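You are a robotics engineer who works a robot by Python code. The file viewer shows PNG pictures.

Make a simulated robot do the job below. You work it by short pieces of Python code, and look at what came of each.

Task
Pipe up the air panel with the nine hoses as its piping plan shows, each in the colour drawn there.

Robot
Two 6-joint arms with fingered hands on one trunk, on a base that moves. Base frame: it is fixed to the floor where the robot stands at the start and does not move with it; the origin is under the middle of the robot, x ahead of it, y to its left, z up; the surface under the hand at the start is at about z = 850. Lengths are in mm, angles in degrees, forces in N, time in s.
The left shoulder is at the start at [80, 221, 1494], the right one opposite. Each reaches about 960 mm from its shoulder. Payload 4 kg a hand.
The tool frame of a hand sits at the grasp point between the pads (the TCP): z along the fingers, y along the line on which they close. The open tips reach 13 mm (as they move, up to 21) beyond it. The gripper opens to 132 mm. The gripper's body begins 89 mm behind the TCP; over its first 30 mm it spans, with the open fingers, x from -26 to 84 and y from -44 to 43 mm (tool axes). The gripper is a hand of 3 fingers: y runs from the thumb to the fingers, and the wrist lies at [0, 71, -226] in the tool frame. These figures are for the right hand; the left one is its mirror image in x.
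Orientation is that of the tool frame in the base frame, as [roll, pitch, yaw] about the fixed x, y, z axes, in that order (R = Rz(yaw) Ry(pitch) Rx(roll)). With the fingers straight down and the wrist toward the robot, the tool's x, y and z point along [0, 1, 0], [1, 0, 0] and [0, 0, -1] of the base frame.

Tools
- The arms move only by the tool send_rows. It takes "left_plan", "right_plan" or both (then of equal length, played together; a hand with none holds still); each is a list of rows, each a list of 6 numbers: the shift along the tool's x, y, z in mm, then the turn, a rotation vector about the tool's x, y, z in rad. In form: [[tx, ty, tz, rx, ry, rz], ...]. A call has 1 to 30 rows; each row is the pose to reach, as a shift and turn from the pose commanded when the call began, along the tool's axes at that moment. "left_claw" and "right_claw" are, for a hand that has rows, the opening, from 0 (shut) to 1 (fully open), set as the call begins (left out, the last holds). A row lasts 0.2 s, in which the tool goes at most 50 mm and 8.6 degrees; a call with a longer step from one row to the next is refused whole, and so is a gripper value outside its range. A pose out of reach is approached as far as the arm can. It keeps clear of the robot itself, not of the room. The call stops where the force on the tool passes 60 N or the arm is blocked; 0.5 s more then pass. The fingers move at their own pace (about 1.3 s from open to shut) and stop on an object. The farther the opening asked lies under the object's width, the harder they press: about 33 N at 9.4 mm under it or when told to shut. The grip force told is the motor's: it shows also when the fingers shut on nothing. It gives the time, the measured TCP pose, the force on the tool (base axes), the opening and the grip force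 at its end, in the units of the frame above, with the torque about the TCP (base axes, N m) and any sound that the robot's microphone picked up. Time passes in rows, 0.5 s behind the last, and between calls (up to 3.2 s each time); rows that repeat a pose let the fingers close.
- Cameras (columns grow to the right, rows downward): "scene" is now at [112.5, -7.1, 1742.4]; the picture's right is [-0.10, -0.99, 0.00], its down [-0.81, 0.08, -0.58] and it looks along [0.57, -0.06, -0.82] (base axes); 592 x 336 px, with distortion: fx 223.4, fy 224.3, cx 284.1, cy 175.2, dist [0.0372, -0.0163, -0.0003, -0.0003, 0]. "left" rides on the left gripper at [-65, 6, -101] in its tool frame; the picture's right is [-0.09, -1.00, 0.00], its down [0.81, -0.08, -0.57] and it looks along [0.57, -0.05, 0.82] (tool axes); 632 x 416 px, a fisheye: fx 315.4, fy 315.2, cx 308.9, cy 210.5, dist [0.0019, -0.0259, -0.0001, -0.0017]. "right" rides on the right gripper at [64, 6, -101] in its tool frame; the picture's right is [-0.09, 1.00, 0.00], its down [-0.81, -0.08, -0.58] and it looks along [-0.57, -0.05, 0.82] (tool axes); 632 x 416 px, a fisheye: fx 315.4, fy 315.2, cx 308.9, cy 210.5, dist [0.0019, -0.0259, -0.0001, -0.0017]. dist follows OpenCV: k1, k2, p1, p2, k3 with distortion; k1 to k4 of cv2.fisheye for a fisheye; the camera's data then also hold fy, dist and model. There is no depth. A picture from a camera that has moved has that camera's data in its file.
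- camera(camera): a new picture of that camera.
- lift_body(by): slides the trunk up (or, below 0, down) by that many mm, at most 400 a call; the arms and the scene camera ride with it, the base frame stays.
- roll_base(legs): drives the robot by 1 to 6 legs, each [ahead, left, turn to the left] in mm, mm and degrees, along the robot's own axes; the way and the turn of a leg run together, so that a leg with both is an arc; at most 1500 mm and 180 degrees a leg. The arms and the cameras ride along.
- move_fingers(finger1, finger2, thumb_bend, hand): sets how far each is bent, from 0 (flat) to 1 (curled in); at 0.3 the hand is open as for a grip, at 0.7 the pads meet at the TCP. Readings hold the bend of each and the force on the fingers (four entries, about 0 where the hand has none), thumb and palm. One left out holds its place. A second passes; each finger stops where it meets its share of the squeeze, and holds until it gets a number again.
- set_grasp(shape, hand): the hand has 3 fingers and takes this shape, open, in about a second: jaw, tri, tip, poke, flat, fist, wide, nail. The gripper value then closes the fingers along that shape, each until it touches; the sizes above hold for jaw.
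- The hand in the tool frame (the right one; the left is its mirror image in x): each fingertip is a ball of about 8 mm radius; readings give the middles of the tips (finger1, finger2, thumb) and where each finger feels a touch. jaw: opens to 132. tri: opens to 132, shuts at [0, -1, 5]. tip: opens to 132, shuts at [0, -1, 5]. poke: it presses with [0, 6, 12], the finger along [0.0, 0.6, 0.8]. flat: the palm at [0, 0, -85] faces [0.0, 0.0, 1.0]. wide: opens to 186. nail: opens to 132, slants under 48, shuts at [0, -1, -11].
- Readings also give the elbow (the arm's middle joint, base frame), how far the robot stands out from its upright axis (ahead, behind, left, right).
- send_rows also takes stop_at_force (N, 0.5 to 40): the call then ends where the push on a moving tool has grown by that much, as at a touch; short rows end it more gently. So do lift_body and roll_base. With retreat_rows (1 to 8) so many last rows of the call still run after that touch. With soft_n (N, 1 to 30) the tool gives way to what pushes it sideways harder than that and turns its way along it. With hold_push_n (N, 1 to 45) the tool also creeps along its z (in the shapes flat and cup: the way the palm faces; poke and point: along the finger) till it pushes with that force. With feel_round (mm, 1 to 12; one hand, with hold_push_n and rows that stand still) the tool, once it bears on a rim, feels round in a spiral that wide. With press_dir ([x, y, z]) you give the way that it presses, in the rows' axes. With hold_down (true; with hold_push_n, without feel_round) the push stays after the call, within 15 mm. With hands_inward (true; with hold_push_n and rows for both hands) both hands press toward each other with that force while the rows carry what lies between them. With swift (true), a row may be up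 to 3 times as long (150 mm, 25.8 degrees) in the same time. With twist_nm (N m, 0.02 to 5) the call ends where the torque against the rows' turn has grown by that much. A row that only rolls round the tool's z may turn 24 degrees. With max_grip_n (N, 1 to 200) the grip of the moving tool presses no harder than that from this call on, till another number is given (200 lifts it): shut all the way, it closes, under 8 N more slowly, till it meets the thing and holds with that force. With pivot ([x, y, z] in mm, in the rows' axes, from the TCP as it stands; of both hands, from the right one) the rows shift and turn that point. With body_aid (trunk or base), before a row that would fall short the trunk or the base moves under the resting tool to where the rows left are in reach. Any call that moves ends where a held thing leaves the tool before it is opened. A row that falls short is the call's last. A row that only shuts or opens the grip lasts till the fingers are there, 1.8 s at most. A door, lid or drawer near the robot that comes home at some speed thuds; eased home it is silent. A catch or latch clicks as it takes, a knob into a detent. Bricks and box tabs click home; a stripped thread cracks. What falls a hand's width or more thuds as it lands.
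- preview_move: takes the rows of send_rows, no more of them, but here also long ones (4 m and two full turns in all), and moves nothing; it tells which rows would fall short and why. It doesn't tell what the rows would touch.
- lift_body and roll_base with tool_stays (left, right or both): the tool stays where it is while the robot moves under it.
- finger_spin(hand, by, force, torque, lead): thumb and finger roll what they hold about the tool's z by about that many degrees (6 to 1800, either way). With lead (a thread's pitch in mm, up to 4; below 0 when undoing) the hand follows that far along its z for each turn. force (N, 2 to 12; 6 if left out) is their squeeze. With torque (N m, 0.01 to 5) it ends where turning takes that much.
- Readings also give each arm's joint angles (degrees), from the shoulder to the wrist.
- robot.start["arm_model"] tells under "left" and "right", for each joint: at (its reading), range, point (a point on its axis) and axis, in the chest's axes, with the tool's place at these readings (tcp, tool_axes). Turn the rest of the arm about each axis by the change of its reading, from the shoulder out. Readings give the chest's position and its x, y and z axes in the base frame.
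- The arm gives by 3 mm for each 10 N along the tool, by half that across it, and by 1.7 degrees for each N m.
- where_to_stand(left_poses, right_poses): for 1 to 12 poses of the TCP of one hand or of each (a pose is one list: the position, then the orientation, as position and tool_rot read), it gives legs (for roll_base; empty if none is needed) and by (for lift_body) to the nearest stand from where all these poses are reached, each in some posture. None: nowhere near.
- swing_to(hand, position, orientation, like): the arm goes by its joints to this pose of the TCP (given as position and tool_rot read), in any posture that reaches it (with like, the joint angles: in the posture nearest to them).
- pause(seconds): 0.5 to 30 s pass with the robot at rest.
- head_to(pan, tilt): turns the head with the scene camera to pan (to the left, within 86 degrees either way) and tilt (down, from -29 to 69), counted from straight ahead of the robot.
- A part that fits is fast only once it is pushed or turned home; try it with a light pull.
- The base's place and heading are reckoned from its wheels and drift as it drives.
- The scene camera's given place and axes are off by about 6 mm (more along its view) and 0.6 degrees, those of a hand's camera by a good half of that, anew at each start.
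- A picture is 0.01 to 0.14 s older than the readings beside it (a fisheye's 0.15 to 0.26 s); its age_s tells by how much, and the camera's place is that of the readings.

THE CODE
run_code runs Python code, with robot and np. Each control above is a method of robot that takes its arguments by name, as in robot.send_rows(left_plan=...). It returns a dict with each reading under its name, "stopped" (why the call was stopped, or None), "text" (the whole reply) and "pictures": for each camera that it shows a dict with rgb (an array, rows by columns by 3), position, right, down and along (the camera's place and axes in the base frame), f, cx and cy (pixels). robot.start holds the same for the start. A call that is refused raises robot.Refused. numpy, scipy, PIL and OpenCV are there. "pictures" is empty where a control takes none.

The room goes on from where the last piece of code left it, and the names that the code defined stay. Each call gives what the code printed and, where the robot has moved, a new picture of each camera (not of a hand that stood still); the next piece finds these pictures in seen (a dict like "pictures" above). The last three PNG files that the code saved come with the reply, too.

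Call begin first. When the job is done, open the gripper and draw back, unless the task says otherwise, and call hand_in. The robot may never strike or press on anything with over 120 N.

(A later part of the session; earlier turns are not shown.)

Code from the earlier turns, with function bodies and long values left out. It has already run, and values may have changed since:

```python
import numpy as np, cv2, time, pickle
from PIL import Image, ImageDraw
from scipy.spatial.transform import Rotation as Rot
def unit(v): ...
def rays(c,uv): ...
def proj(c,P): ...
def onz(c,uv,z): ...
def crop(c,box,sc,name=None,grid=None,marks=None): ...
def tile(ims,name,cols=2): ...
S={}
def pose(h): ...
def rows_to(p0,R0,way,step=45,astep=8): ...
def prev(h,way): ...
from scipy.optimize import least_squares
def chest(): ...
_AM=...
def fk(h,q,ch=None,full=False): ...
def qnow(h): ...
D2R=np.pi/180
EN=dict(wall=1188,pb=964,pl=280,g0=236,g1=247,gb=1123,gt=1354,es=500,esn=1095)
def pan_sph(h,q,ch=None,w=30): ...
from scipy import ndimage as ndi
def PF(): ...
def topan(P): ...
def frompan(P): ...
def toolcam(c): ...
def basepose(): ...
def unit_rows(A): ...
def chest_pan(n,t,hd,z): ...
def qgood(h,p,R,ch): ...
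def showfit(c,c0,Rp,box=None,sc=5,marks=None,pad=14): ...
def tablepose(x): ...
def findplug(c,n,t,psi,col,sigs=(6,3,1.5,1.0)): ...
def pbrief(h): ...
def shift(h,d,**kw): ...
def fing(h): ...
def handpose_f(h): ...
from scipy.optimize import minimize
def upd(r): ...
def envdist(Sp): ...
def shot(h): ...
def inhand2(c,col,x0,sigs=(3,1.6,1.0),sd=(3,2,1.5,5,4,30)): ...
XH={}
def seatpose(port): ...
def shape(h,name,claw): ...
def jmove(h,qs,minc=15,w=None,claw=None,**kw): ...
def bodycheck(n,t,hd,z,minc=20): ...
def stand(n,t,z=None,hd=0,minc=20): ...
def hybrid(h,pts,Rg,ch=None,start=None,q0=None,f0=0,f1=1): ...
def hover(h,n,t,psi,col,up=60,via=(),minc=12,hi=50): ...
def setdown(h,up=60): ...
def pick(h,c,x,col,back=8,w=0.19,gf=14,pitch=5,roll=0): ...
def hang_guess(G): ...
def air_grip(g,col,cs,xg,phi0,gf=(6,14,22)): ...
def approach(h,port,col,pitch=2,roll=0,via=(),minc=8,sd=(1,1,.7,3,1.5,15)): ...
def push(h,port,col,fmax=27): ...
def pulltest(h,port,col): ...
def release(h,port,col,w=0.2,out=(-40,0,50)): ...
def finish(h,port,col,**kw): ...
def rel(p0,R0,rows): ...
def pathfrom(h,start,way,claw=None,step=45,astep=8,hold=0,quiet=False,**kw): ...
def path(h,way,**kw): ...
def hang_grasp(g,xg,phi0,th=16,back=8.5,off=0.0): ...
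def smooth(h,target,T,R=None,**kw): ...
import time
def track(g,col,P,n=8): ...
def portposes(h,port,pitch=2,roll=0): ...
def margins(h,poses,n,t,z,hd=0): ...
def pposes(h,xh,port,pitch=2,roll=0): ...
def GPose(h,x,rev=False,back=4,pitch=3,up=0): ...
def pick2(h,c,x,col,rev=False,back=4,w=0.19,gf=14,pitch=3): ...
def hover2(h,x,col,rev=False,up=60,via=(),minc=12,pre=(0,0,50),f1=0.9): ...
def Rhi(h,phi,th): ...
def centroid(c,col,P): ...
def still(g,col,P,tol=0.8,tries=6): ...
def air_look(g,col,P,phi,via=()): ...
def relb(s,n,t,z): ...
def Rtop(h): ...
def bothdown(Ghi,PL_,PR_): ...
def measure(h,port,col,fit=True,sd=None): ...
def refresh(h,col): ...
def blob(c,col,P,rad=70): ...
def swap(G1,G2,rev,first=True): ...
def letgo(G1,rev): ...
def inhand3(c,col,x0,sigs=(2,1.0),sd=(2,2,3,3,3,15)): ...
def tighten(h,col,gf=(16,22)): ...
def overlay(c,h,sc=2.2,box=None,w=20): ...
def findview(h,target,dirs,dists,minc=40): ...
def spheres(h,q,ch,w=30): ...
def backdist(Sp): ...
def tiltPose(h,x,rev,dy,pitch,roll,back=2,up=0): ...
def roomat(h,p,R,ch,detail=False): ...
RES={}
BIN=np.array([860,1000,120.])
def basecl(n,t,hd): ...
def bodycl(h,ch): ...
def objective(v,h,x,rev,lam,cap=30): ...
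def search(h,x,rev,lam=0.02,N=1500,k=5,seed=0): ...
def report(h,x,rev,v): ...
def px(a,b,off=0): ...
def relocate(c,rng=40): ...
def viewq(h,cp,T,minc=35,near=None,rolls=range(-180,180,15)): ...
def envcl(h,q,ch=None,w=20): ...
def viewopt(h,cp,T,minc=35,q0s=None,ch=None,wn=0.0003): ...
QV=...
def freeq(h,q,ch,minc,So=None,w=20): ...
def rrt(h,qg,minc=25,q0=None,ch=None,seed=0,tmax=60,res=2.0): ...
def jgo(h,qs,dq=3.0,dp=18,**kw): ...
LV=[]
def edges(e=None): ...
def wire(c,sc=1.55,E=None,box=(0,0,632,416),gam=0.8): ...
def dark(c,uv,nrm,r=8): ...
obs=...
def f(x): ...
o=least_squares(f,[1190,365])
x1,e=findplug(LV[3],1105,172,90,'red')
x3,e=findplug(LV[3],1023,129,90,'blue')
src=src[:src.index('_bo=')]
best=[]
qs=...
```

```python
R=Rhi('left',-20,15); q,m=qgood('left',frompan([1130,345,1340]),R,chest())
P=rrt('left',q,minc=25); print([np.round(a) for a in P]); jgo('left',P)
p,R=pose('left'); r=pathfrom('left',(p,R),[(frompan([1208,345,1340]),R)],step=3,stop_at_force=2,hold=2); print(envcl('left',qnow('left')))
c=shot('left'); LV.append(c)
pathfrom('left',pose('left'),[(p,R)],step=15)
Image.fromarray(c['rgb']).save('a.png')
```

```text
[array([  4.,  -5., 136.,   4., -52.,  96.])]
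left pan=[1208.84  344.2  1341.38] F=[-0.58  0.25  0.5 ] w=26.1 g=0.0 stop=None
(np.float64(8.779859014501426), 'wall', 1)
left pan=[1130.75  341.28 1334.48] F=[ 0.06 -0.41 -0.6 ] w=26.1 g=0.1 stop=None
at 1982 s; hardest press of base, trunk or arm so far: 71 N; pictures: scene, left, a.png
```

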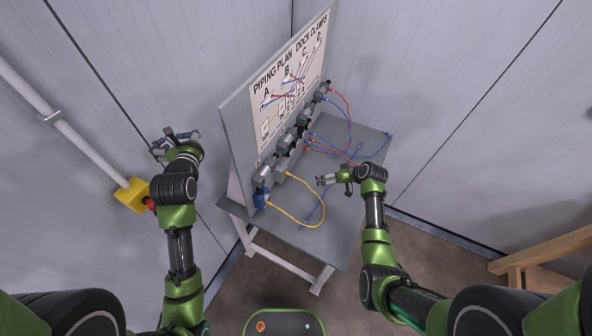

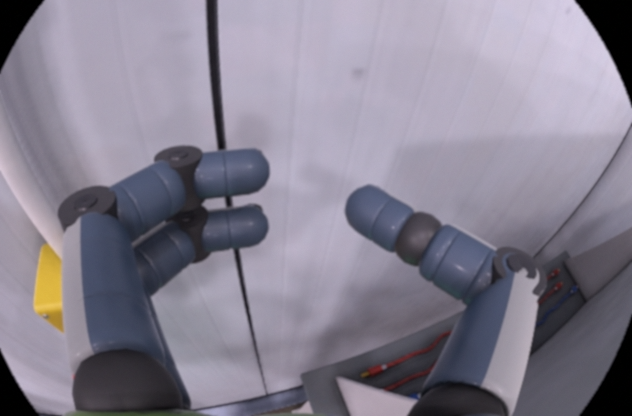

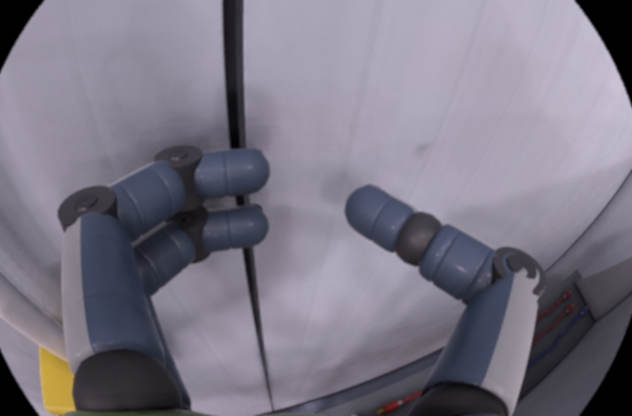

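```python
TG2={'red1':(1107,176,89.5),'red2':(1066,200,90),'blue':(1027,135,90.5)}
BIN[:]=[865,1003,122]
t0=time.time()
for nm,x in TG2.items():
    h,rev='left',False
    out=search(h,x,rev,lam=0.03,N=1200,k=4); RES[nm,h,rev]=out
    for f,v in out[:3]: print(nm,h,rev,round(f,1),report(h,x,rev,v))
    # at the present stand
    b=basepose()
    f=lambda u:objective(np.r_[b,u],h,x,rev,0.03)
    o=min((minimize(f,u0,method='Nelder-Mead',options=dict(initial_simplex=np.vstack([u0,u0+np.diag([30,6,4,4.])]))) for u0 in(np.array([1400,0,0,0.]),np.array([1460,10,0,0.]))),key=lambda o:o.fun)
    print('  here:',report(h,x,rev,np.r_[b,o.x]))
print(time.time()-t0)
```

```text
red1 left False -20.2 [ 572.  709.  -64. 1397.    9.   -2.   -6.] q=[  6.  55.  19.  32. -88.  60.] m=7 {'wall': (22, 30), 'panel': (63, 58), 'parts': (89, 16), 'gusset': (22, 54), 'estop': (24, 62), 'conduit': (128, 62), 'table': (46, 14)} base=30 body=242
red1 left False -19.1 [ 566.  699.  -68. 1437.    8.   -3.   -6.] q=[ 12.  52.  19.  31. -86.  56.] m=7 {'wall': (23, 30), 'panel': (58, 58), 'parts': (89, 16), 'gusset': (21, 49), 'estop': (30, 62), 'conduit': (130, 62), 'table': (46, 14)} base=30 body=238
red1 left False -17.0 [ 537.  716.  -75. 1418.    3.   -4.   -5.] q=[ 22.  53.  19.  30. -91.  49.] m=7 {'wall': (18, 30), 'panel': (50, 59), 'parts': (88, 16), 'gusset': (18, 49), 'estop': (43, 62), 'conduit': (144, 62), 'table': (46, 14)} base=30 body=250
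  here: [ 564.  698.  -62. 1400.   11.   -2.   -6.] q=[  6.  55.  19.  32. -87.  61.] m=7 {'wall': (22, 30), 'panel': (62, 58), 'parts': (90, 16), 'gusset': (22, 54), 'estop': (29, 62), 'conduit': (132, 62), 'table': (46, 14)} base=46 body=231
red2 left False -12.8 [ 572.  716.  -63. 1334.    9.   10.    5.] q=[   5.   59.   19.   39. -104.   72.] m=7 {'wall': (17, 30), 'panel': (40, 16), 'parts': (52, 16), 'gusset': (17, 49), 'estop': (22, 62), 'conduit': (136, 62), 'table': (43, 1)} base=30 body=245
red2 left False -12.6 [ 573.  671.  -69. 1449.    8.    9.    5.] q=[ 14.  49.  19.  36. -98.  62.] m=7 {'wall': (17, 30), 'panel': (40, 16), 'parts': (52, 16), 'gusset': (17, 55), 'estop': (29, 62), 'conduit': (127, 62), 'table': (43, 1)} base=30 body=214
red2 left False -11.5 [ 551.  744.  -66. 1276.   10.    9.    5.] q=[   9.   64.   19.   40. -107.   74.] m=7 {'wall': (16, 30), 'panel': (40, 16), 'parts': (52, 16), 'gusset': (15, 49), 'estop': (35, 62), 'conduit': (155, 62), 'table': (43, 1)} base=30 body=273
  here: [ 564.  698.  -62. 1356.   10.    9.    5.] q=[   5.   58.   19.   38. -102.   70.] m=7 {'wall': (16, 30), 'panel': (40, 16), 'parts': (52, 16), 'gusset': (16, 55), 'estop': (26, 62), 'conduit': (136, 62), 'table': (43, 1)} base=46 body=228
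blue left False 2.0 [ 605.  693.  -54. 1322.   11.   -3.   15.] q=[ -7.  59.  19.  53. -95.  68.] m=7 {'wall': (31, 32), 'panel': (6, 16), 'parts': (50, 16), 'gusset': (6, 55), 'estop': (16, 62), 'conduit': (135, 62), 'table': (40, 8)} base=30 body=223
blue left False 2.4 [ 618.  689.  -47. 1252.    6.   -5.   15.] q=[ -16.   65.   19.   53. -100.   69.] m=7 {'wall': (28, 32), 'panel': (6, 16), 'parts': (45, 16), 'gusset': (6, 55), 'estop': (27, 62), 'conduit': (149, 62), 'table': (40, 8)} base=30 body=220
blue left False 2.7 [ 610.  697.  -48. 1221.   10.   -4.   17.] q=[ -15.   67.   19.   56. -100.   74.] m=7 {'wall': (24, 32), 'panel': (7, 16), 'parts': (49, 16), 'gusset': (7, 55), 'estop': (38, 62), 'conduit': (160, 62), 'table': (39, 8)} base=33 body=206
  here: [ 564.  698.  -62. 1343.    5.  -10.   16.] q=[  5.  57.  19.  52. -99.  55.] m=7 {'wall': (28, 32), 'panel': (6, 16), 'parts': (41, 16), 'gusset': (6, 55), 'estop': (31, 62), 'conduit': (146, 62), 'table': (40, 8)} base=46 body=228
20.403189420700073
at 1982 s; hardest press of base, trunk or arm so far: 71 N; pictures: none, as the robot has not moved
```

```python
jmove('right',[np.array([2,-20,135,0,-80,-60.])],quiet=True); print(pbrief('right'))
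x=np.array(TG2['red1']); tl=(7,-2,-5); zt=1400
def qpick(x,tl,zt,up=0):
    return qgood('left',*tiltPose('left',x,False,*tl,up=up),chest_pan(*basepose(),zt))[0]
qs=qpick(x,tl,zt); print(np.round(qs))
for z in(1584,1540,1500,1460,1430,1400):
    ch=chest_pan(*basepose(),z); D=backdist(pan_sph('left',qs,ch,20)); Dr=envdist(pan_sph('right',qnow('right'),ch,20)); print(z,{k:round(v.min()) for k,v in D.items()},'right',round(min(v.min() for v in Dr.values())))
P=rrt('left',qs,minc=18); print([np.round(a) for a in P])
```

```text
right pan=[ 648.56  198.18 1169.48] F=[0.62 0.24 0.8 ] w=25.8 g=0.0 stop=None
Traceback (most recent call last):
  File "code198", line 5, in <module>
    qs=qpick(x,tl,zt); print(np.round(qs))
                             ~~~~~~~~^^^^
TypeError: loop of ufunc does not support argument 0 of type NoneType which has no callable rint method
at 1985 s; hardest press of base, trunk or arm so far: 71 N; pictures: scene, right
```

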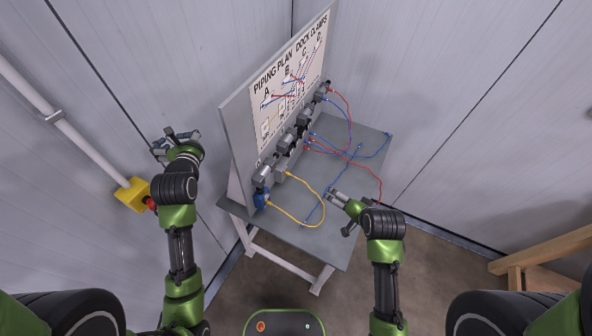

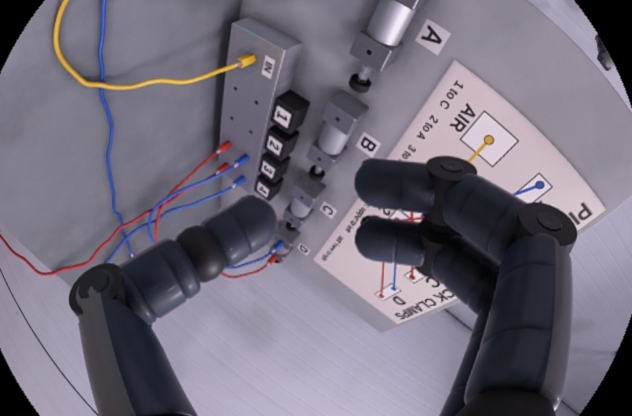

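```python
src='''
def objective(v,h,x,rev,lam,cap=30):
    n,t,hd,z,dy,pit,rol=v; ch=chest_pan(n,t,hd,min(z,1584))
    cl,m,k,q=roomat(h,*tiltPose(h,x,rev,dy,pit,rol),ch)
    if q is None: return 300-m
    return -min(cl,cap)+3*max(0,7-m)+2*max(0,32-q[2])+max(0,30-basecl(n,t,hd))+max(0,30-bodycl(h,ch))+lam*(0.3*dy**2+pit**2+rol**2)+0.1*max(0,z-1584)
def here(x,lam=0.03,h='left',rev=False):
    b=basepose(); f=lambda u:objective(np.r_[b,u],h,x,rev,lam)
    o=min((minimize(f,u0,method='Nelder-Mead',options=dict(initial_simplex=np.vstack([u0,u0+np.diag([-30,6,4,4.])]))) for u0 in(np.array([1380,0,0,0.]),np.array([1320,10,0,0.]),np.array([1260,10,0,8.]))),key=lambda o:o.fun)
    print('  here:',report(h,x,rev,np.r_[b,o.x])); return o.x
'''
open('lib46.py','w').write(src); exec(src)
for nm,x in TG2.items():
    out=search('left',x,False,lam=0.03,N=1200,k=4); RES[nm]=out
    for f,v in out[:2]: print(nm,round(f,1),report('left',x,False,v))
    here(x)
```

```text
red1 -17.8 [ 575.  728.  -56. 1265.   14.   -3.   -5.] q=[ -4.  60.  32.  35. -99.  75.] m=16 {'wall': (21, 30), 'panel': (76, 58), 'parts': (91, 16), 'gusset': (21, 53), 'estop': (52, 62), 'conduit': (174, 62), 'table': (46, 14)} base=33 body=257
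red1 -16.5 [ 538.  734.  -69. 1347.   17.   -4.   -4.] q=[ 14.  53.  32.  35. -94.  69.] m=20 {'wall': (20, 30), 'panel': (66, 58), 'parts': (92, 16), 'gusset': (20, 53), 'estop': (52, 62), 'conduit': (170, 62), 'table': (46, 14)} base=40 body=263
  here: [ 564.  698.  -62. 1392.   17.   -3.   -5.] q=[  6.  49.  32.  34. -90.  69.] m=20 {'wall': (22, 30), 'panel': (67, 58), 'parts': (92, 16), 'gusset': (22, 54), 'estop': (39, 62), 'conduit': (152, 62), 'table': (46, 14)} base=46 body=230
red2 -13.0 [ 600.  681.  -60. 1385.    9.    9.    4.] q=[   0.   48.   32.   39. -104.   74.] m=11 {'wall': (19, 30), 'panel': (40, 16), 'parts': (52, 16), 'gusset': (17, 49), 'estop': (21, 62), 'conduit': (138, 62), 'table': (44, 1)} base=30 body=212
red2 -12.9 [ 598.  680.  -60. 1388.    9.    9.    4.] q=[   1.   48.   32.   39. -104.   73.] m=11 {'wall': (19, 30), 'panel': (40, 16), 'parts': (52, 16), 'gusset': (17, 49), 'estop': (21, 62), 'conduit': (138, 62), 'table': (44, 1)} base=30 body=212
  here: [ 564.  698.  -62. 1339.   11.    9.    5.] q=[   6.   53.   32.   40. -107.   76.] m=8 {'wall': (15, 30), 'panel': (41, 16), 'parts': (53, 16), 'gusset': (15, 54), 'estop': (41, 62), 'conduit': (162, 62), 'table': (43, 1)} base=46 body=228
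blue 3.4 [ 614.  688.  -52. 1281.    6.   -6.   17.] q=[ -10.   56.   32.   55. -103.   71.] m=12 {'wall': (24, 32), 'panel': (7, 16), 'parts': (45, 16), 'gusset': (7, 54), 'estop': (45, 62), 'conduit': (167, 62), 'table': (39, 8)} base=30 body=217
blue 7.8 [ 565.  668.  -64. 1381.    4.  -12.   19.] q=[   9.   47.   32.   54. -104.   54.] m=11 {'wall': (20, 30), 'panel': (7, 16), 'parts': (40, 16), 'gusset': (7, 55), 'estop': (43, 62), 'conduit': (161, 62), 'table': (39, 8)} base=30 body=198
  here: [ 564.  698.  -62. 1292.   11.   -6.   22.] q=[   6.   54.   32.   60. -105.   71.] m=10 {'wall': (12, 30), 'panel': (10, 16), 'parts': (50, 16), 'gusset': (10, 54), 'estop': (58, 62), 'conduit': (180, 62), 'table': (37, 8)} base=46 body=228
at 1985 s; hardest press of base, trunk or arm so far: 71 N; pictures: none, as the robot has not moved
```

```python
x=np.array(TG2['red1']); tl=(10,-2,-5); zt=1385
qs=qpick(x,tl,zt); print(np.round(qs))
for z in(1584,1540,1500,1460,1430,1385):
    ch=chest_pan(*basepose(),z); D=backdist(pan_sph('left',qs,ch,20)); Dr=envdist(pan_sph('right',qnow('right'),ch,20)); print(z,{k:round(v.min()) for k,v in D.items()},'right',round(min(v.min() for v in Dr.values())))
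P=rrt('left',qs,minc=17); print([np.round(a) for a in P])
```

```text
[  6.  54.  23.  33. -91.  62.]
1584 {'wall': 18, 'panel': 63, 'parts': 89, 'gusset': 57, 'estop': 88, 'conduit': 130, 'table': 242} right 251
1540 {'wall': 18, 'panel': 63, 'parts': 90, 'gusset': 50, 'estop': 66, 'conduit': 130, 'table': 198} right 239
1500 {'wall': 18, 'panel': 63, 'parts': 90, 'gusset': 40, 'estop': 50, 'conduit': 130, 'table': 158} right 210
1460 {'wall': 18, 'panel': 63, 'parts': 90, 'gusset': 32, 'estop': 38, 'conduit': 130, 'table': 118} right 171
1430 {'wall': 18, 'panel': 63, 'parts': 90, 'gusset': 27, 'estop': 30, 'conduit': 130, 'table': 88} right 142
1385 {'wall': 18, 'panel': 63, 'parts': 90, 'gusset': 22, 'estop': 29, 'conduit': 137, 'table': 43} right 100
[array([  6.,  54.,  23.,  33., -91.,  62.])]
at 1985 s; hardest press of base, trunk or arm so far: 71 N; pictures: none, as the robot has not moved
```

```python
zt=1362; qs=qpick(x,tl,zt); print(np.round(qs),envcl('left',qs,chest_pan(*basepose(),zt)))
P=rrt('left',qs,minc=16); print([np.round(a) for a in P]); jgo('left',P,dq=1.5,dp=10,stop_at_force=4)
print(pbrief('left'),qnow('left'),envcl('left',qnow('left')),S['chest position'])
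c=shot('left'); wire(c,2).save('a.png')
for nm,col in(('red1','red'),('red2','red'),('blue','blue')): print(nm,findplug(c,*TG2[nm],col))
```

```text
[  6.  51.  34.  33. -97.  66.] (np.float64(17.74787056288234), 'gusset', 54)
[array([  6.,  51.,  34.,  33., -97.,  66.])]
left pan=[1106.9   170.04 1064.98] F=[0.62 0.24 0.1 ] w=26.1 g=0.1 stop=None [  5.9  50.1  34.5  33.  -97.5  65.7] (np.float64(19.20763290864511), 'wall', 30) [484.6, 736.3, 1577.9]
red1 (array([1107.51,  177.55,   89.67]), 0.0739528008330427)
red2 (array([1066.35,  200.46,   90.33]), 0.10255980357385898)
blue (array([1028.12,  136.56,   90.5 ]), 0.1106234941254393)
at 2005 s; hardest press of base, trunk or arm so far: 71 N; pictures: scene, left, a.png
```

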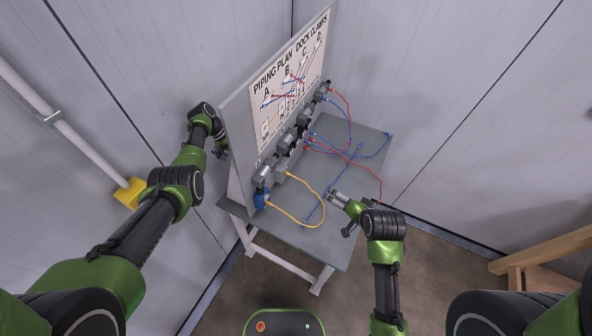

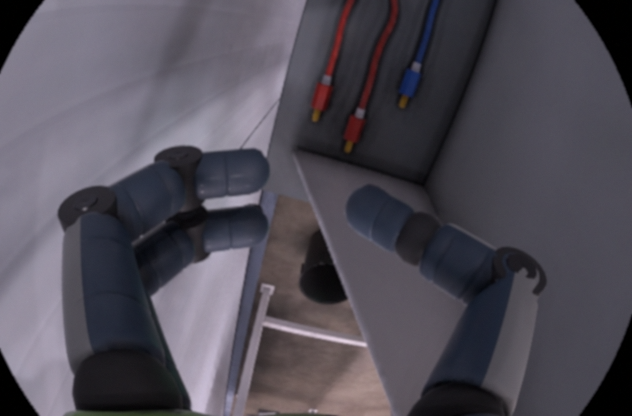

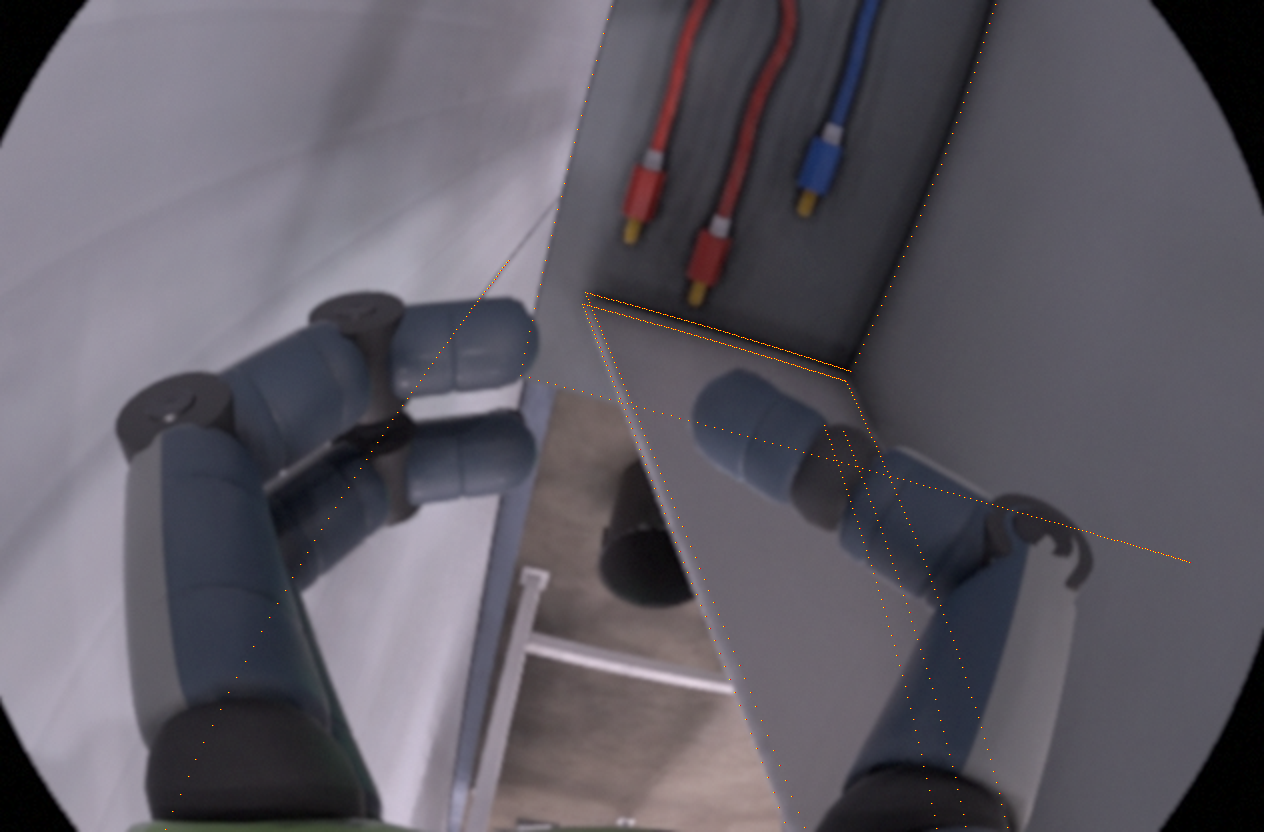

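```python
def trunk_soft(z,step=40):
    while abs(z-S['chest position'][2])>3:
        d=float(np.clip(z-S['chest position'][2],-step,step)); r=upd(robot.lift_body(by=d,stop_at_force=4))
        print('  trunk',S['chest position'][2],np.round(topan(pose('left')[0])),envcl('left',qnow('left')))
        if r['stopped']: raise RuntimeError(r['stopped'])
trunk_soft(zt+42)
c=shot('left'); x,e=findplug(c,*TG2['red1'],'red'); print(x,e); showfit(c,*tablepose(x),sc=4).save('a.png')
```

```text
trunk 1539.1 [1105.  169. 1026.] (np.float64(21.27655165502256), 'wall', 30)
  trunk 1501.5 [1105.  171.  985.] (np.float64(20.44227412577584), 'wall', 30)
  trunk 1460.4 [1107.  169.  946.] (np.float64(20.507337534087583), 'wall', 30)
  trunk 1418.5 [1106.  170.  906.] (np.float64(20.5574459537836), 'wall', 30)
  trunk 1404.2 [1105.  170.  892.] (np.float64(21.606646973974875), 'wall', 30)
[1106.37  177.39   89.65] 0.08210920536438003
at 2019 s; hardest press of base, trunk or arm so far: 71 N; pictures: scene, right, left, a.png
```

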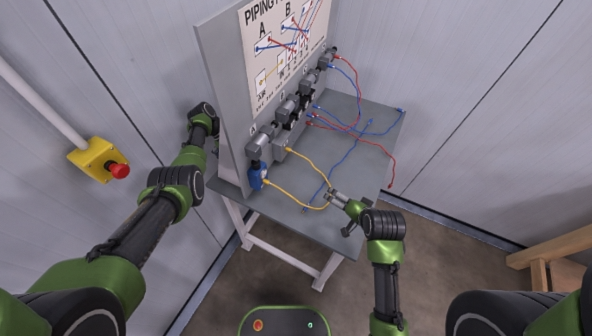

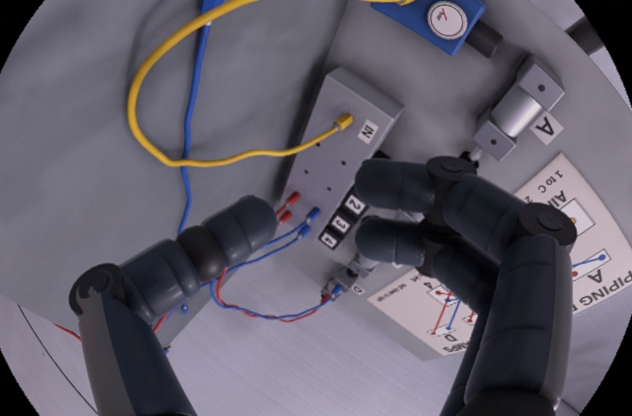

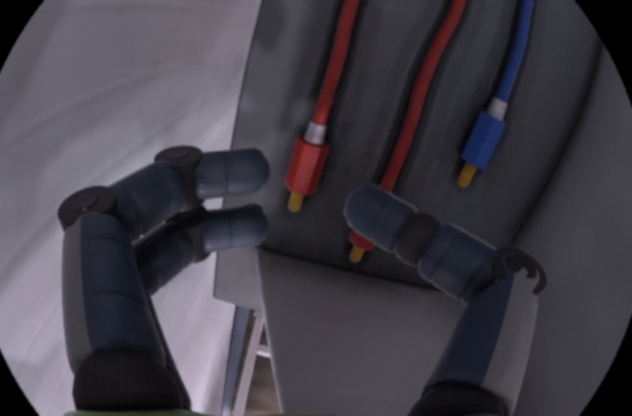

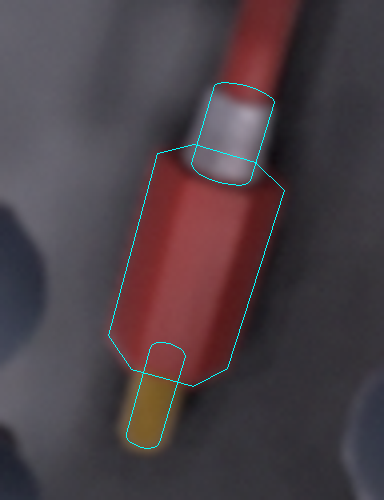

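```python
src='''
def pick3(h,x,col,tl,back=2,w=0.21,gf=14,minroom=8):
    GP=lambda x,up: tiltPose(h,x,False,*tl,back=back,up=up)
    c=shot(h); pathfrom(h,(c['tp'],c['tR']),[GP(x,22)],claw=w,step=5,hold=3,quiet=True)
    c=shot(h); x2,e=findplug(c,*x,col,sigs=(3,1.5,1.0)); print('plug',x2,round(e,3)); assert np.abs(x2-x).max()<6 and e<0.2
    q,m,D=roomat(h,*GP(x2,-2),chest(),True); print(np.round(q),round(m),D); assert m>3 and min(v[0] for v in D.values())>minroom
    pathfrom(h,(c['tp'],c['tR']),[GP(x2,7)],hold=2,step=4,quiet=True)
    shift(h,[0,0,-13],step=1.5,stop_at_force=2.5,quiet=True); z=topan(pose(h)[0])[2]; z0=topan(GP(x2,0)[0])[2]; print('touch z',round(z,1),'expected',round(z0,1),S[h+'_touch'])
    assert z<z0+2.5,'stands on something'
    upd(robot.send_rows(**{h+'_plan':[[0]*6]*8,h+'_claw':0.0},max_grip_n=5,hold_push_n=3)); print(' shut',fing(h))
    r=shift(h,[0,0,14],step=3.5,hold=1,quiet=True); assert not r['stopped'],r['stopped']; print(' lifted',fing(h))
    for f in(9,gf): upd(robot.send_rows(**{h+'_plan':[[0]*6]*6,h+'_claw':0.0},max_grip_n=f))
    print(pbrief(h),fing(h))
    c=shot(h); XH[h],e=inhand2(c,col,[back,0,5.3,0,0,10]); print('in hand',XH[h],round(e,3))
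    return showfit(toolcam(c),*handpose_f(h)(XH[h]),sc=3.5)
'''
open('lib47.py','w').write(src); exec(src)
shift('left',[0,0,27],step=7,quiet=True); trunk_soft(zt,45)
im=pick3('left',x,'red',tl,back=3); im.save('a.png')
```

```text
trunk 1362.5 [1106.  170.  876.] (np.float64(19.80347048991075), 'wall', 30)
plug [1107.29  175.91   89.84] 0.088
[  6.  52.  31.  33. -96.  65.] 19 {'wall': (18, 30), 'panel': (63, 58), 'parts': (90, 16), 'gusset': (18, 54), 'estop': (38, 62), 'conduit': (155, 62), 'table': (44, 14)}
touch z 851.1 expected 850.7 [None, None, [5.1, -22.3, -2.7]]
 shut tips=[[-12.1, 9.5, -10.4], [11.5, 11.9, -11.1], [-0.5, -14.8, -13.1]] ff=[1.6, 2.8, 0.0, 0.0, 4.4, 0.1] touch=[[-8.9, 4.4, -8.7], [12.3, 6.4, -7.8], [-0.1, -10.3, -9.5]]
 lifted tips=[[-12.1, 9.5, -10.4], [12.5, 11.0, -11.1], [-0.5, -14.8, -13.1]] ff=[1.7, 1.2, 0.1, 0.0, 2.7, 0.0] touch=[[-6.4, 5.4, -5.8], [12.0, 5.3, -8.2], [0.3, -8.5, -8.9]]
left pan=[1109.61  172.2   862.08] F=[-0.02  0.91 -0.3 ] w=8.1 g=14.4 stop=None tips=[[-12.1, 9.5, -10.4], [11.7, 9.4, -11.2], [0.1, -13.0, -13.0]] ff=[6.5, 5.1, 0.0, 0.0, 10.7, 0.0] touch=[[-8.5, 3.5, -3.4], [12.2, 5.0, -5.8], [0.3, -8.6, -9.5]]
in hand [ 5.16  2.57  5.73 -1.49  1.98 16.31] 0.1
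at 2036 s; hardest press of base, trunk or arm so far: 71 N; pictures: scene, right, left, a.png
```

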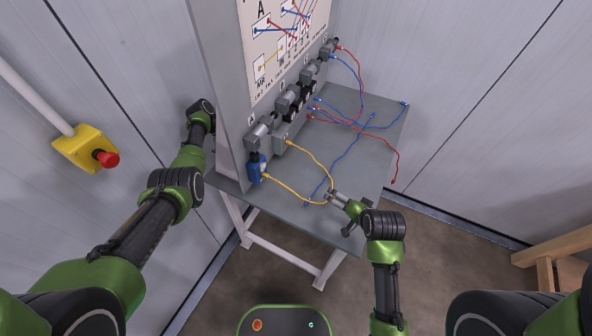

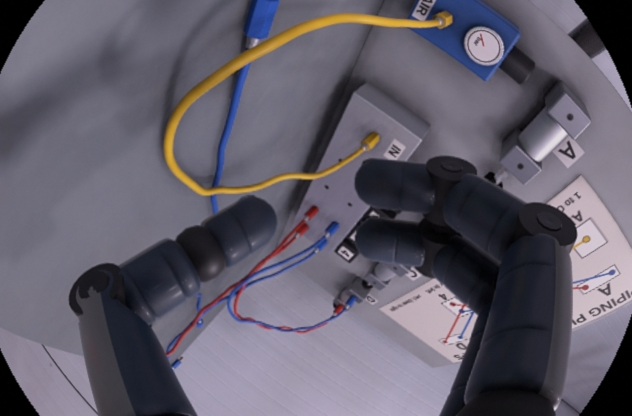

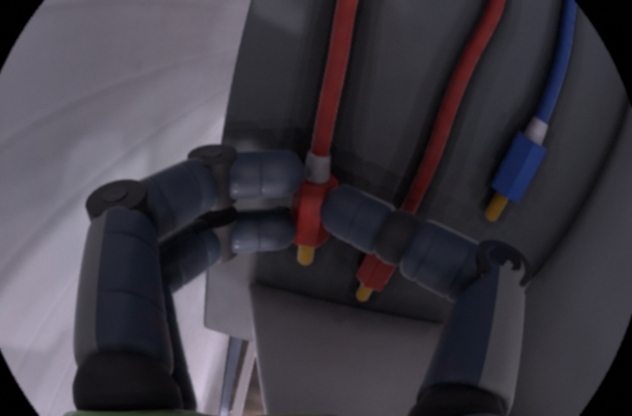

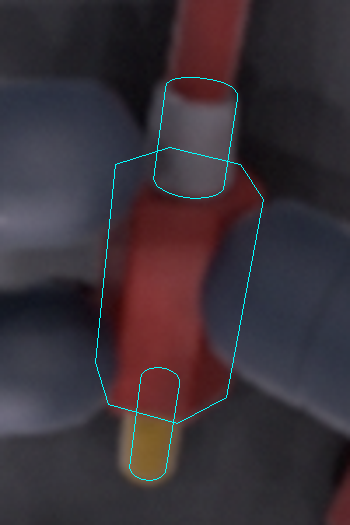

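```python
trunk_soft(1584,75)
src='''
def carryplan(h,pts,q0=None,ch=None,ds=25,minc=25,wup=0.02,sgn=1,qdes=None,wq=0.0,maxd=9):
    ch=chest() if ch is None else ch; q=(qnow(h) if q0 is None else q0).copy(); sg=(1 if h=='left' else -1)*sgn
    pa=fk(h,q,ch)[0]; P=[]
    for pt in pts:
        pb=frompan(pt); n=max(1,int(np.ceil(np.linalg.norm(pb-pa)/ds))); P+=[pa+(pb-pa)*i/n for i in range(1,n+1)]; pa=pb
    out=[]; m=_AM[h]
    for p in P:
        def f(x):
            pp,R=fk(h,x,ch); D=backdist(pan_sph(h,x,ch,10)); cl=np.array([v.min() for v in D.values()])
            d=np.minimum(x-m['lo'],m['hi']-x); ang=np.degrees(np.arccos(np.clip(sg*R[2,0],-1,1)))
            r=[(pp-p)*2,(x-q)*[1,1,1,1,1,.6],np.maximum(0,minc-cl)*2,np.maximum(0,9-d)*5,[max(0,28-x[2])*3,max(0,x[4]+25)*5,wup**.5*max(0,ang-35)*3]]
            if qdes is not None: r.append(wq*(x-qdes)[3:])
            return np.concatenate(r)
        x=least_squares(f,q,diff_step=None,x_scale=1.0,max_nfev=25).x
        k=int(np.ceil(np.abs(x-q).max()/maxd)); out+=[q+(x-q)*i/k for i in range(1,k+1)]; q=x
    return out
def showplan(h,qs,ch=None,every=3,sgn=1):
    ch=chest() if ch is None else ch; sg=(1 if h=='left' else -1)*sgn
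    for i,q in enumerate(qs):
        if i%every==0 or i==len(qs)-1:
            p,R=fk(h,q,ch); c=envcl(h,q,ch); print(np.round(topan(p)),np.round(q),'fwd',PF().T@R[:,0]*sg,round(c[0]),c[1])
    print('least',min(envcl(h,q,ch) for q in qs),len(qs))
def runq(h,qs,hold=2,sub=2,**kw):
    q=qnow(h); off=pose(h)[0]-fk(h,q)[0]; way=[]
    for qn in qs:
        for i in range(1,sub+1):
            p,R=fk(h,q+(qn-q)*i/sub); way.append((p+off,R))
        q=qn
    k=max(1,int(np.ceil(len(way)/28)))
    try: tx=prev(h,way[::-1][::k][::-1])
    except robot.Refused as e: tx=''; print('preview refused',str(e)[:80])
    if 'fall short' in tx: raise RuntimeError(tx[:300])
    r=path(h,way,quiet=True,hold=hold,**kw)
    if r['stopped'] or np.abs(qnow(h)-qs[-1]).max()>5: raise RuntimeError(f"ended at {qnow(h)} {r['stopped']}")
    print(pbrief(h))
'''
open('lib48.py','w').write(src); exec(src)
qs1=carryplan('left',[(1112,180,1200),(1112,190,1400),(1115,200,1600)],wup=0.01); showplan('left',qs1)
```

```text
trunk 1436.5 [1110.  172.  937.] (np.float64(18.919483516865284), 'wall', 30)
  trunk 1513.1 [1109.  171. 1010.] (np.float64(18.973692569902596), 'wall', 30)
  trunk 1585.2 [1110.  172. 1083.] (np.float64(18.560901592593154), 'wall', 30)
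[1108.  176. 1108.] [   5.   52.   37.   30. -102.   73.] fwd [-0.21  0.98  0.04] 25 wall
[1111.  179. 1177.] [   3.   59.   34.   27. -106.   90.] fwd [-0.4   0.89  0.19] 25 wall
[1112.  182. 1244.] [   3.   66.   30.   24. -106.  111.] fwd [-0.67  0.69  0.28] 25 wall
[1112.  185. 1311.] [   2.   73.   28.   19. -106.  131.] fwd [-0.87  0.41  0.28] 25 wall
[1112.  187. 1377.] [   1.   78.   27.   11. -108.  147.] fwd [-0.98  0.12  0.18] 23 wall
[1113.  189. 1444.] [  -1.   84.   26.   -4. -108.  163.] fwd [-0.98 -0.2  -0.07] 24 wall
[1117.  190. 1510.] [  -1.   90.   24.   -7. -110.  163.] fwd [-0.97 -0.22 -0.13] 25 wall
[1119.  192. 1578.] [  -3.   96.   23.  -14. -111.  164.] fwd [-0.94 -0.25 -0.24] 34 wall
[1119.  194. 1600.] [  -4.   97.   23.  -18. -111.  164.] fwd [-0.91 -0.27 -0.31] 41 wall
least (np.float64(23.330880418169954), 'wall', 23) 23
at 2052 s; hardest press of base, trunk or arm so far: 71 N; pictures: scene, right, left
```

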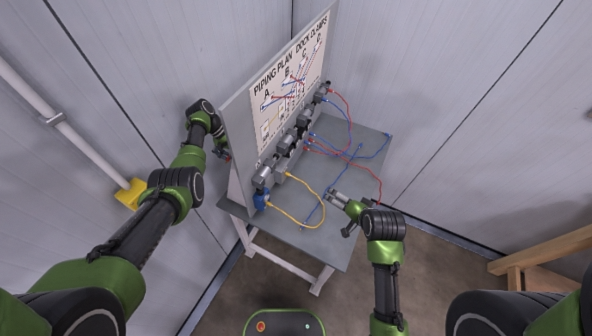

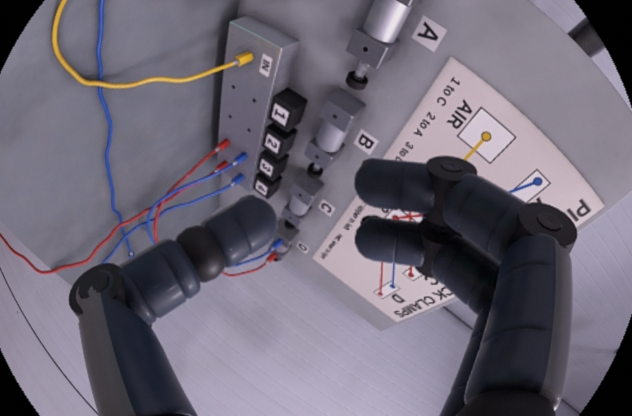

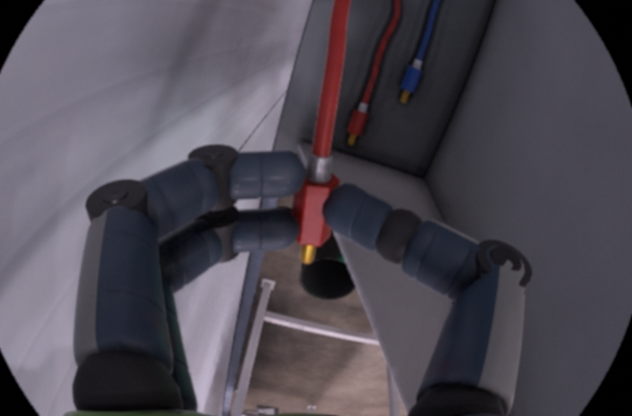

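```python
qa=carryplan('left',[(1120,180,1200)],wup=0.0)
qb=carryplan('left',[(1125,180,1400),(1125,190,1500),(1125,200,1600)],q0=qa[-1],wup=0.003,qdes=np.array([0,0,0,-50,-100,-120.]),wq=0.25); showplan('left',qa+qb,every=2)
```

```text
[1110.  176. 1108.] [   5.   51.   39.   30. -102.   72.] fwd [-0.19  0.98  0.02] 25 wall
[1115.  178. 1154.] [   4.   55.   40.   28. -106.   82.] fwd [-0.3   0.95  0.11] 25 wall
[1120.  180. 1200.] [   4.   58.   40.   26. -106.   99.] fwd [-0.53  0.83  0.18] 25 wall
[1122.  178. 1243.] [   2.   68.   27.   21. -107.  101.] fwd [-0.55  0.8   0.26] 25 panel
[1124.  178. 1288.] [   2.   72.   26.   20. -108.  112.] fwd [-0.69  0.68  0.26] 25 panel
[1125.  178. 1332.] [   1.   75.   26.   15. -108.  123.] fwd [-0.81  0.54  0.22] 25 panel
[1126.  177. 1377.] [  -1.   78.   26.    6. -108.  131.] fwd [-0.91  0.41  0.11] 26 panel
[1127.  179. 1419.] [  -4.   81.   26.   -7. -108.  137.] fwd [-0.95  0.3  -0.07] 32 panel
[1128.  182. 1449.] [  -7.   81.   26.  -21. -109.  139.] fwd [-0.93  0.27 -0.25] 32 panel
[1128.  184. 1469.] [ -10.   81.   26.  -31. -109.  138.] fwd [-0.88  0.29 -0.38] 29 panel
[1128.  186. 1489.] [ -12.   80.   27.  -42. -109.  136.] fwd [-0.81  0.33 -0.49] 26 panel
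[1127.  189. 1520.] [ -14.   79.   27.  -55. -108.  132.] fwd [-0.7   0.4  -0.59] 24 panel
[1126.  193. 1560.] [ -15.   77.   29.  -67. -108.  127.] fwd [-0.58  0.47 -0.66] 24 panel
[1126.  197. 1601.] [ -15.   74.   40.  -73. -108.  118.] fwd [-0.52  0.51 -0.69] 23 panel
least (np.float64(23.28757829301891), 'panel', 60) 27
at 2052 s; hardest press of base, trunk or arm so far: 71 N; pictures: none, as the robot has not moved
```

```python
qa=carryplan('left',[(1120,180,1200),(1125,180,1400),(1125,190,1600),(1130,340,1610),(1000,400,1610)],wup=0.0,qdes=np.array([0,0,0,40,-90,60.]),wq=0.3); showplan('left',qa,every=2)
```

```text
[1110.  176. 1108.] [   5.   51.   39.   30. -103.   71.] fwd [-0.17  0.98  0.02] 25 wall
[1115.  177. 1154.] [   4.   55.   39.   28. -106.   81.] fwd [-0.29  0.95  0.11] 25 wall
[1120.  179. 1199.] [   3.   59.   37.   25. -107.   97.] fwd [-0.5   0.85  0.19] 25 wall
[1121.  179. 1244.] [   3.   65.   33.   23. -107.  109.] fwd [-0.65  0.72  0.24] 25 wall
[1123.  179. 1288.] [   2.   71.   28.   20. -107.  117.] fwd [-0.74  0.62  0.26] 25 wall
[1124.  179. 1333.] [   2.   75.   27.   18. -107.  127.] fwd [-0.85  0.47  0.24] 25 wall
[1125.  178. 1377.] [   2.   79.   27.   14. -108.  135.] fwd [-0.92  0.34  0.19] 24 wall
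[1126.  178. 1421.] [  -0.   82.   26.    6. -108.  142.] fwd [-0.98  0.21  0.07] 24 wall
[1126.  180. 1466.] [  -1.   86.   26.   -2. -108.  150.] fwd [-1.    0.05 -0.06] 24 wall
[1127.  182. 1511.] [  -2.   89.   26.   -8. -109.  156.] fwd [-0.98 -0.09 -0.16] 25 wall
[1127.  184. 1555.] [  -2.   93.   25.  -10. -109.  161.] fwd [-0.96 -0.19 -0.21] 25 wall
[1128.  186. 1600.] [  -2.   97.   25.  -13. -109.  162.] fwd [-0.94 -0.24 -0.25] 30 wall
[1133.  214. 1601.] [  -4.   97.   23.  -26. -112.  163.] fwd [-0.86 -0.3  -0.42] 33 wall
[1136.  229. 1601.] [  -6.   94.   23.  -41. -113.  163.] fwd [-0.74 -0.31 -0.6 ] 44 wall
[1137.  239. 1602.] [  -7.   91.   25.  -55. -114.  163.] fwd [-0.58 -0.29 -0.76] 44 wall
[1137.  248. 1606.] [  -9.   85.   33.  -68. -113.  162.] fwd [-0.4  -0.28 -0.87] 40 wall
[1133.  269. 1608.] [  -9.   77.   47.  -80. -111.  160.] fwd [-0.19 -0.32 -0.93] 22 panel
[1133.  284. 1611.] [  -9.   74.   61.  -78. -111.  162.] fwd [-0.15 -0.51 -0.85] 17 panel
[1132.  299. 1611.] [  -9.   69.   76.  -74. -109.  159.] fwd [-0.19 -0.61 -0.77] 12 panel
[1129.  318. 1609.] [ -10.   63.   93.  -67. -106.  151.] fwd [-0.28 -0.61 -0.74] 18 panel
[1130.  340. 1610.] [ -10.   59.  102.  -63. -106.  134.] fwd [-0.39 -0.4  -0.83] 24 panel
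[1109.  349. 1610.] [ -13.   55.  110.  -62. -106.  122.] fwd [-0.41 -0.25 -0.88] 42 panel
[1065.  370. 1610.] [ -20.   48.  127.  -58. -106.  107.] fwd [-0.37 -0.08 -0.92] 96 panel
[1022.  389. 1610.] [ -27.   43.  138.  -58. -106.   98.] fwd [-0.31 -0.   -0.95] 147 panel
[1001.  399. 1610.] [ -31.   43.  139.  -65. -106.   95.] fwd [-0.29  0.02 -0.96] 144 panel
least (np.float64(11.716288331045298), 'panel', 61) 48
at 2052 s; hardest press of base, trunk or arm so far: 71 N; pictures: none, as the robot has not moved
```

```python
src='''
def sched(h,keys,q0=None,ch=None,ds=25,da=6):
    """keys: (n,t,z,q5,q6,q7); TCP and wrist joints go linearly, arm joints follow"""
    ch=chest() if ch is None else ch; q=(qnow(h) if q0 is None else q0).copy(); a=np.r_[topan(fk(h,q,ch)[0]),q[3:]]; out=[]
    for b in keys:
        b=np.array(b,float); n=int(max(1,np.ceil(np.linalg.norm(b[:3]-a[:3])/ds),np.ceil(np.abs(b[3:]-a[3:]).max()/da)))
        for i in range(1,n+1):
            u=a+(b-a)*i/n; q[3:]=u[3:]; p=frompan(u[:3])
            for it in range(40):
                pp,RR,pt,ax=fk(h,q,ch,True); e=p-pp
                if np.linalg.norm(e)<0.1: break
                J=np.cross(ax[:3],pp-pt[:3]).T; d=np.degrees(np.linalg.solve(J.T@J+300*np.eye(3),J.T@e)); q[:3]+=d*min(1,10/np.abs(d).max())
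            out.append(q.copy())
        a=b
    return out
'''
open('lib49.py','w').write(src); exec(src)
print(qnow('left'))
qa=sched('left',[(1115,180,1150,32,-88,66),(1125,180,1300,25,-60,50),(1125,180,1420,-10,-55,-30),(1125,190,1520,-45,-75,-90),(1125,200,1610,-50,-90,-110),(1125,340,1610,-50,-100,-115),(1000,400,1610,-52,-106,-120)]); showplan('left',qa,every=3)
```

```text
[  6.   49.6  37.4  32.8 -99.5  67.5]
[1110.  177. 1107.] [  6.  63.  14.  33. -96.  67.] fwd [-0.2   0.98  0.08] 3 wall
[1116.  180. 1171.] [  6.  83. -17.  31. -84.  64.] fwd [-0.25  0.96  0.09] 7 wall
[1121.  180. 1236.] [  5.  98. -38.  28. -72.  57.] fwd [-0.2   0.98 -0.02] 34 wall
[1125.  180. 1300.] [  4. 110. -53.  25. -60.  50.] fwd [-0.11  0.98 -0.16] 54 wall
[1125.  180. 1326.] [  3. 115. -60.  18. -59.  33.] fwd [ 0.27  0.95 -0.17] 57 wall
[1125.  180. 1351.] [  3. 119. -64.  10. -58.  16.] fwd [ 0.6   0.79 -0.12] 61 wall
[1125.  180. 1377.] [  4. 123. -67.   2. -57.  -1.] fwd [ 0.85  0.53 -0.04] 55 panel
[1125.  180. 1403.] [  5. 126. -68.  -5. -56. -19.] fwd [0.98 0.2  0.08] 58 panel
[1125.  181. 1430.] [  5. 128. -66. -14. -57. -36.] fwd [ 0.96 -0.18  0.2 ] 67 wall
[1125.  184. 1460.] [  3. 129. -60. -24. -63. -54.] fwd [ 0.79 -0.56  0.27] 58 wall
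[1125.  187. 1490.] [  0. 128. -54. -34. -69. -72.] fwd [ 0.51 -0.83  0.2 ] 45 wall
[1125.  190. 1520.] [ -4. 126. -46. -45. -75. -90.] fwd [ 0.23 -0.97  0.01] 42 wall
[1125.  198. 1588.] [  -6.  125.  -35.  -49.  -86. -105.] fwd [ 0.16 -0.98 -0.14] 43 wall
[1125.  247. 1610.] [  -4.  127.  -36.  -50.  -93. -112.] fwd [ 0.19 -0.94 -0.29] 42 wall
[1125.  317. 1610.] [  -1.  131.  -44.  -50.  -98. -114.] fwd [ 0.26 -0.86 -0.44] 39 wall
[1083.  360. 1610.] [  -3.  135.  -53.  -51. -102. -117.] fwd [ 0.21 -0.78 -0.59] 78 wall
[1021.  390. 1610.] [  -9.  138.  -64.  -52. -105. -119.] fwd [ 0.1  -0.68 -0.73] 141 wall
[1000.  400. 1610.] [ -12.  139.  -67.  -52. -106. -120.] fwd [ 0.06 -0.63 -0.77] 154 conduit
least (np.float64(-0.291477644665747), 'wall', 30) 50
at 2052 s; hardest press of base, trunk or arm so far: 71 N; pictures: none, as the robot has not moved
```

```python
def cartq(h,way,ch=None,start=None,step=20,astep=4):
    ch=chest() if ch is None else ch; p0,R0=fk(h,qnow(h),ch) if start is None else start
    return [qgood(h,p,R,ch)[0] for p,R in rows_to(p0,R0,way,step,astep)]
R0=pose('left')[1]
def tiltout(R,a,az=-80): return Rot.from_rotvec(-a*D2R*(PF()@[-np.sin(az*D2R),np.cos(az*D2R),0])).as_matrix()@R
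qa=cartq('left',[(frompan([1112,172,1150]),tiltout(R0,10)),(frompan([1115,165,1260]),tiltout(R0,30))])
qb=sched('left',[(1120,165,1370,20,-75,30),(1120,175,1460,-15,-75,-45),(1120,190,1550,-45,-85,-100),(1120,200,1610,-50,-90,-115),(1120,340,1610,-50,-100,-118),(1000,400,1610,-52,-106,-120)],q0=qa[-1]); showplan('left',qa+qb,every=3)
```

```text
[1108.  173. 1102.] [   6.   47.   46.   34. -102.   69.] fwd [-0.17  0.98 -0.08] 19 wall
[1111.  171. 1150.] [   8.   42.   62.   38. -106.   71.] fwd [-0.17  0.96 -0.21] 20 wall
[1113.  168. 1205.] [   9.   38.   76.   43. -108.   72.] fwd [-0.16  0.91 -0.37] 26 wall
[1114.  164. 1261.] [  11.   36.   86.   48. -107.   72.] fwd [-0.15  0.84 -0.53] 31 wall
[1116.  165. 1302.] [  8.  25. 104.  38. -95.  56.] fwd [ 0.12  0.65 -0.75] 53 panel
[1119.  165. 1343.] [  6.  19. 112.  27. -83.  41.] fwd [ 0.42  0.53 -0.74] 32 panel
[1120.  166. 1377.] [  4.  16. 115.  17. -75.  24.] fwd [ 0.68  0.49 -0.54] 29 panel
[1120.  168. 1398.] [  4.  16. 116.   9. -75.   7.] fwd [ 0.85  0.48 -0.22] 27 panel
[1120.  170. 1418.] [  4.  17. 118.   1. -75. -10.] fwd [0.89 0.43 0.14] 33 panel
[1120.  173. 1439.] [  4.  18. 119.  -7. -75. -28.] fwd [0.8  0.34 0.48] 47 panel
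[1120.  175. 1460.] [  4.  21. 121. -15. -75. -45.] fwd [0.62 0.21 0.76] 61 panel
[1120.  180. 1487.] [  2.  25. 122. -24. -78. -62.] fwd [0.39 0.04 0.92] 59 wall
[1120.  184. 1514.] [ -1.  30. 123. -33. -81. -78.] fwd [ 0.18 -0.15  0.97] 58 wall
[1120.  189. 1541.] [ -4.  36. 122. -42. -84. -94.] fwd [ 0.02 -0.37  0.93] 62 wall
[1120.  197. 1590.] [  -6.   45.  119.  -48.  -88. -110.] fwd [-0.05 -0.54  0.84] 62 panel
[1120.  247. 1610.] [  -5.   46.  126.  -50.  -93. -116.] fwd [-0.03 -0.54  0.84] 69 wall
[1120.  317. 1610.] [  -2.   43.  137.  -50.  -98. -118.] fwd [ 0.01 -0.47  0.88] 71 wall
[1080.  360. 1610.] [  -3.   40.  149.  -51. -102. -119.] fwd [-0.01 -0.38  0.92] 92 conduit
[1020.  390. 1610.] [  -9.   37.  161.  -52. -105. -120.] fwd [-0.05 -0.27  0.96] 127 conduit
[1000.  400. 1610.] [ -12.   37.  164.  -52. -106. -120.] fwd [-0.06 -0.23  0.97] 142 conduit
least (np.float64(19.060223929688846), 'wall', 30) 56
at 2052 s; hardest press of base, trunk or arm so far: 71 N; pictures: none, as the robot has not moved
```

```python
qb=sched('left',[(1120,165,1370,20,-75,30),(1120,175,1460,-15,-75,-45),(1120,190,1550,-45,-85,-100),(1130,200,1620,-50,-90,-115)],q0=qa[-1])
runq('left',qa,sub=2,stop_at_force=4); print(fing('left')); c1=shot('left')
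runq('left',qb,sub=2,stop_at_force=4); print(fing('left')); Image.fromarray(c1['rgb']).save('a.png')
```

```text
left pan=[1115.31  160.94 1256.38] F=[ 0.42  0.16 -0.9 ] w=7.2 g=13.9 stop=None
tips=[[-12.1, 9.5, -10.4], [11.7, 9.4, -11.2], [0.0, -14.6, -12.1]] ff=[8.6, 4.8, 0.0, 0.0, 12.0, 0.0] touch=[[-7.3, 4.1, -4.1], [13.1, 4.4, -4.8], [0.1, -9.6, -9.3]]
left pan=[1132.31  197.65 1617.38] F=[-0.37 -0.77 -0.7 ] w=6.8 g=13.7 stop=None
tips=[[-11.3, 10.0, -10.6], [12.2, 10.1, -10.5], [0.0, -14.6, -12.1]] ff=[8.3, 5.3, 0.1, 0.0, 12.9, 0.0] touch=[[-8.3, 3.3, -3.1], [13.4, 4.0, -3.8], [0.6, -7.8, -9.0]]
at 2078 s; hardest press of base, trunk or arm so far: 71 N; pictures: scene, left, a.png
```

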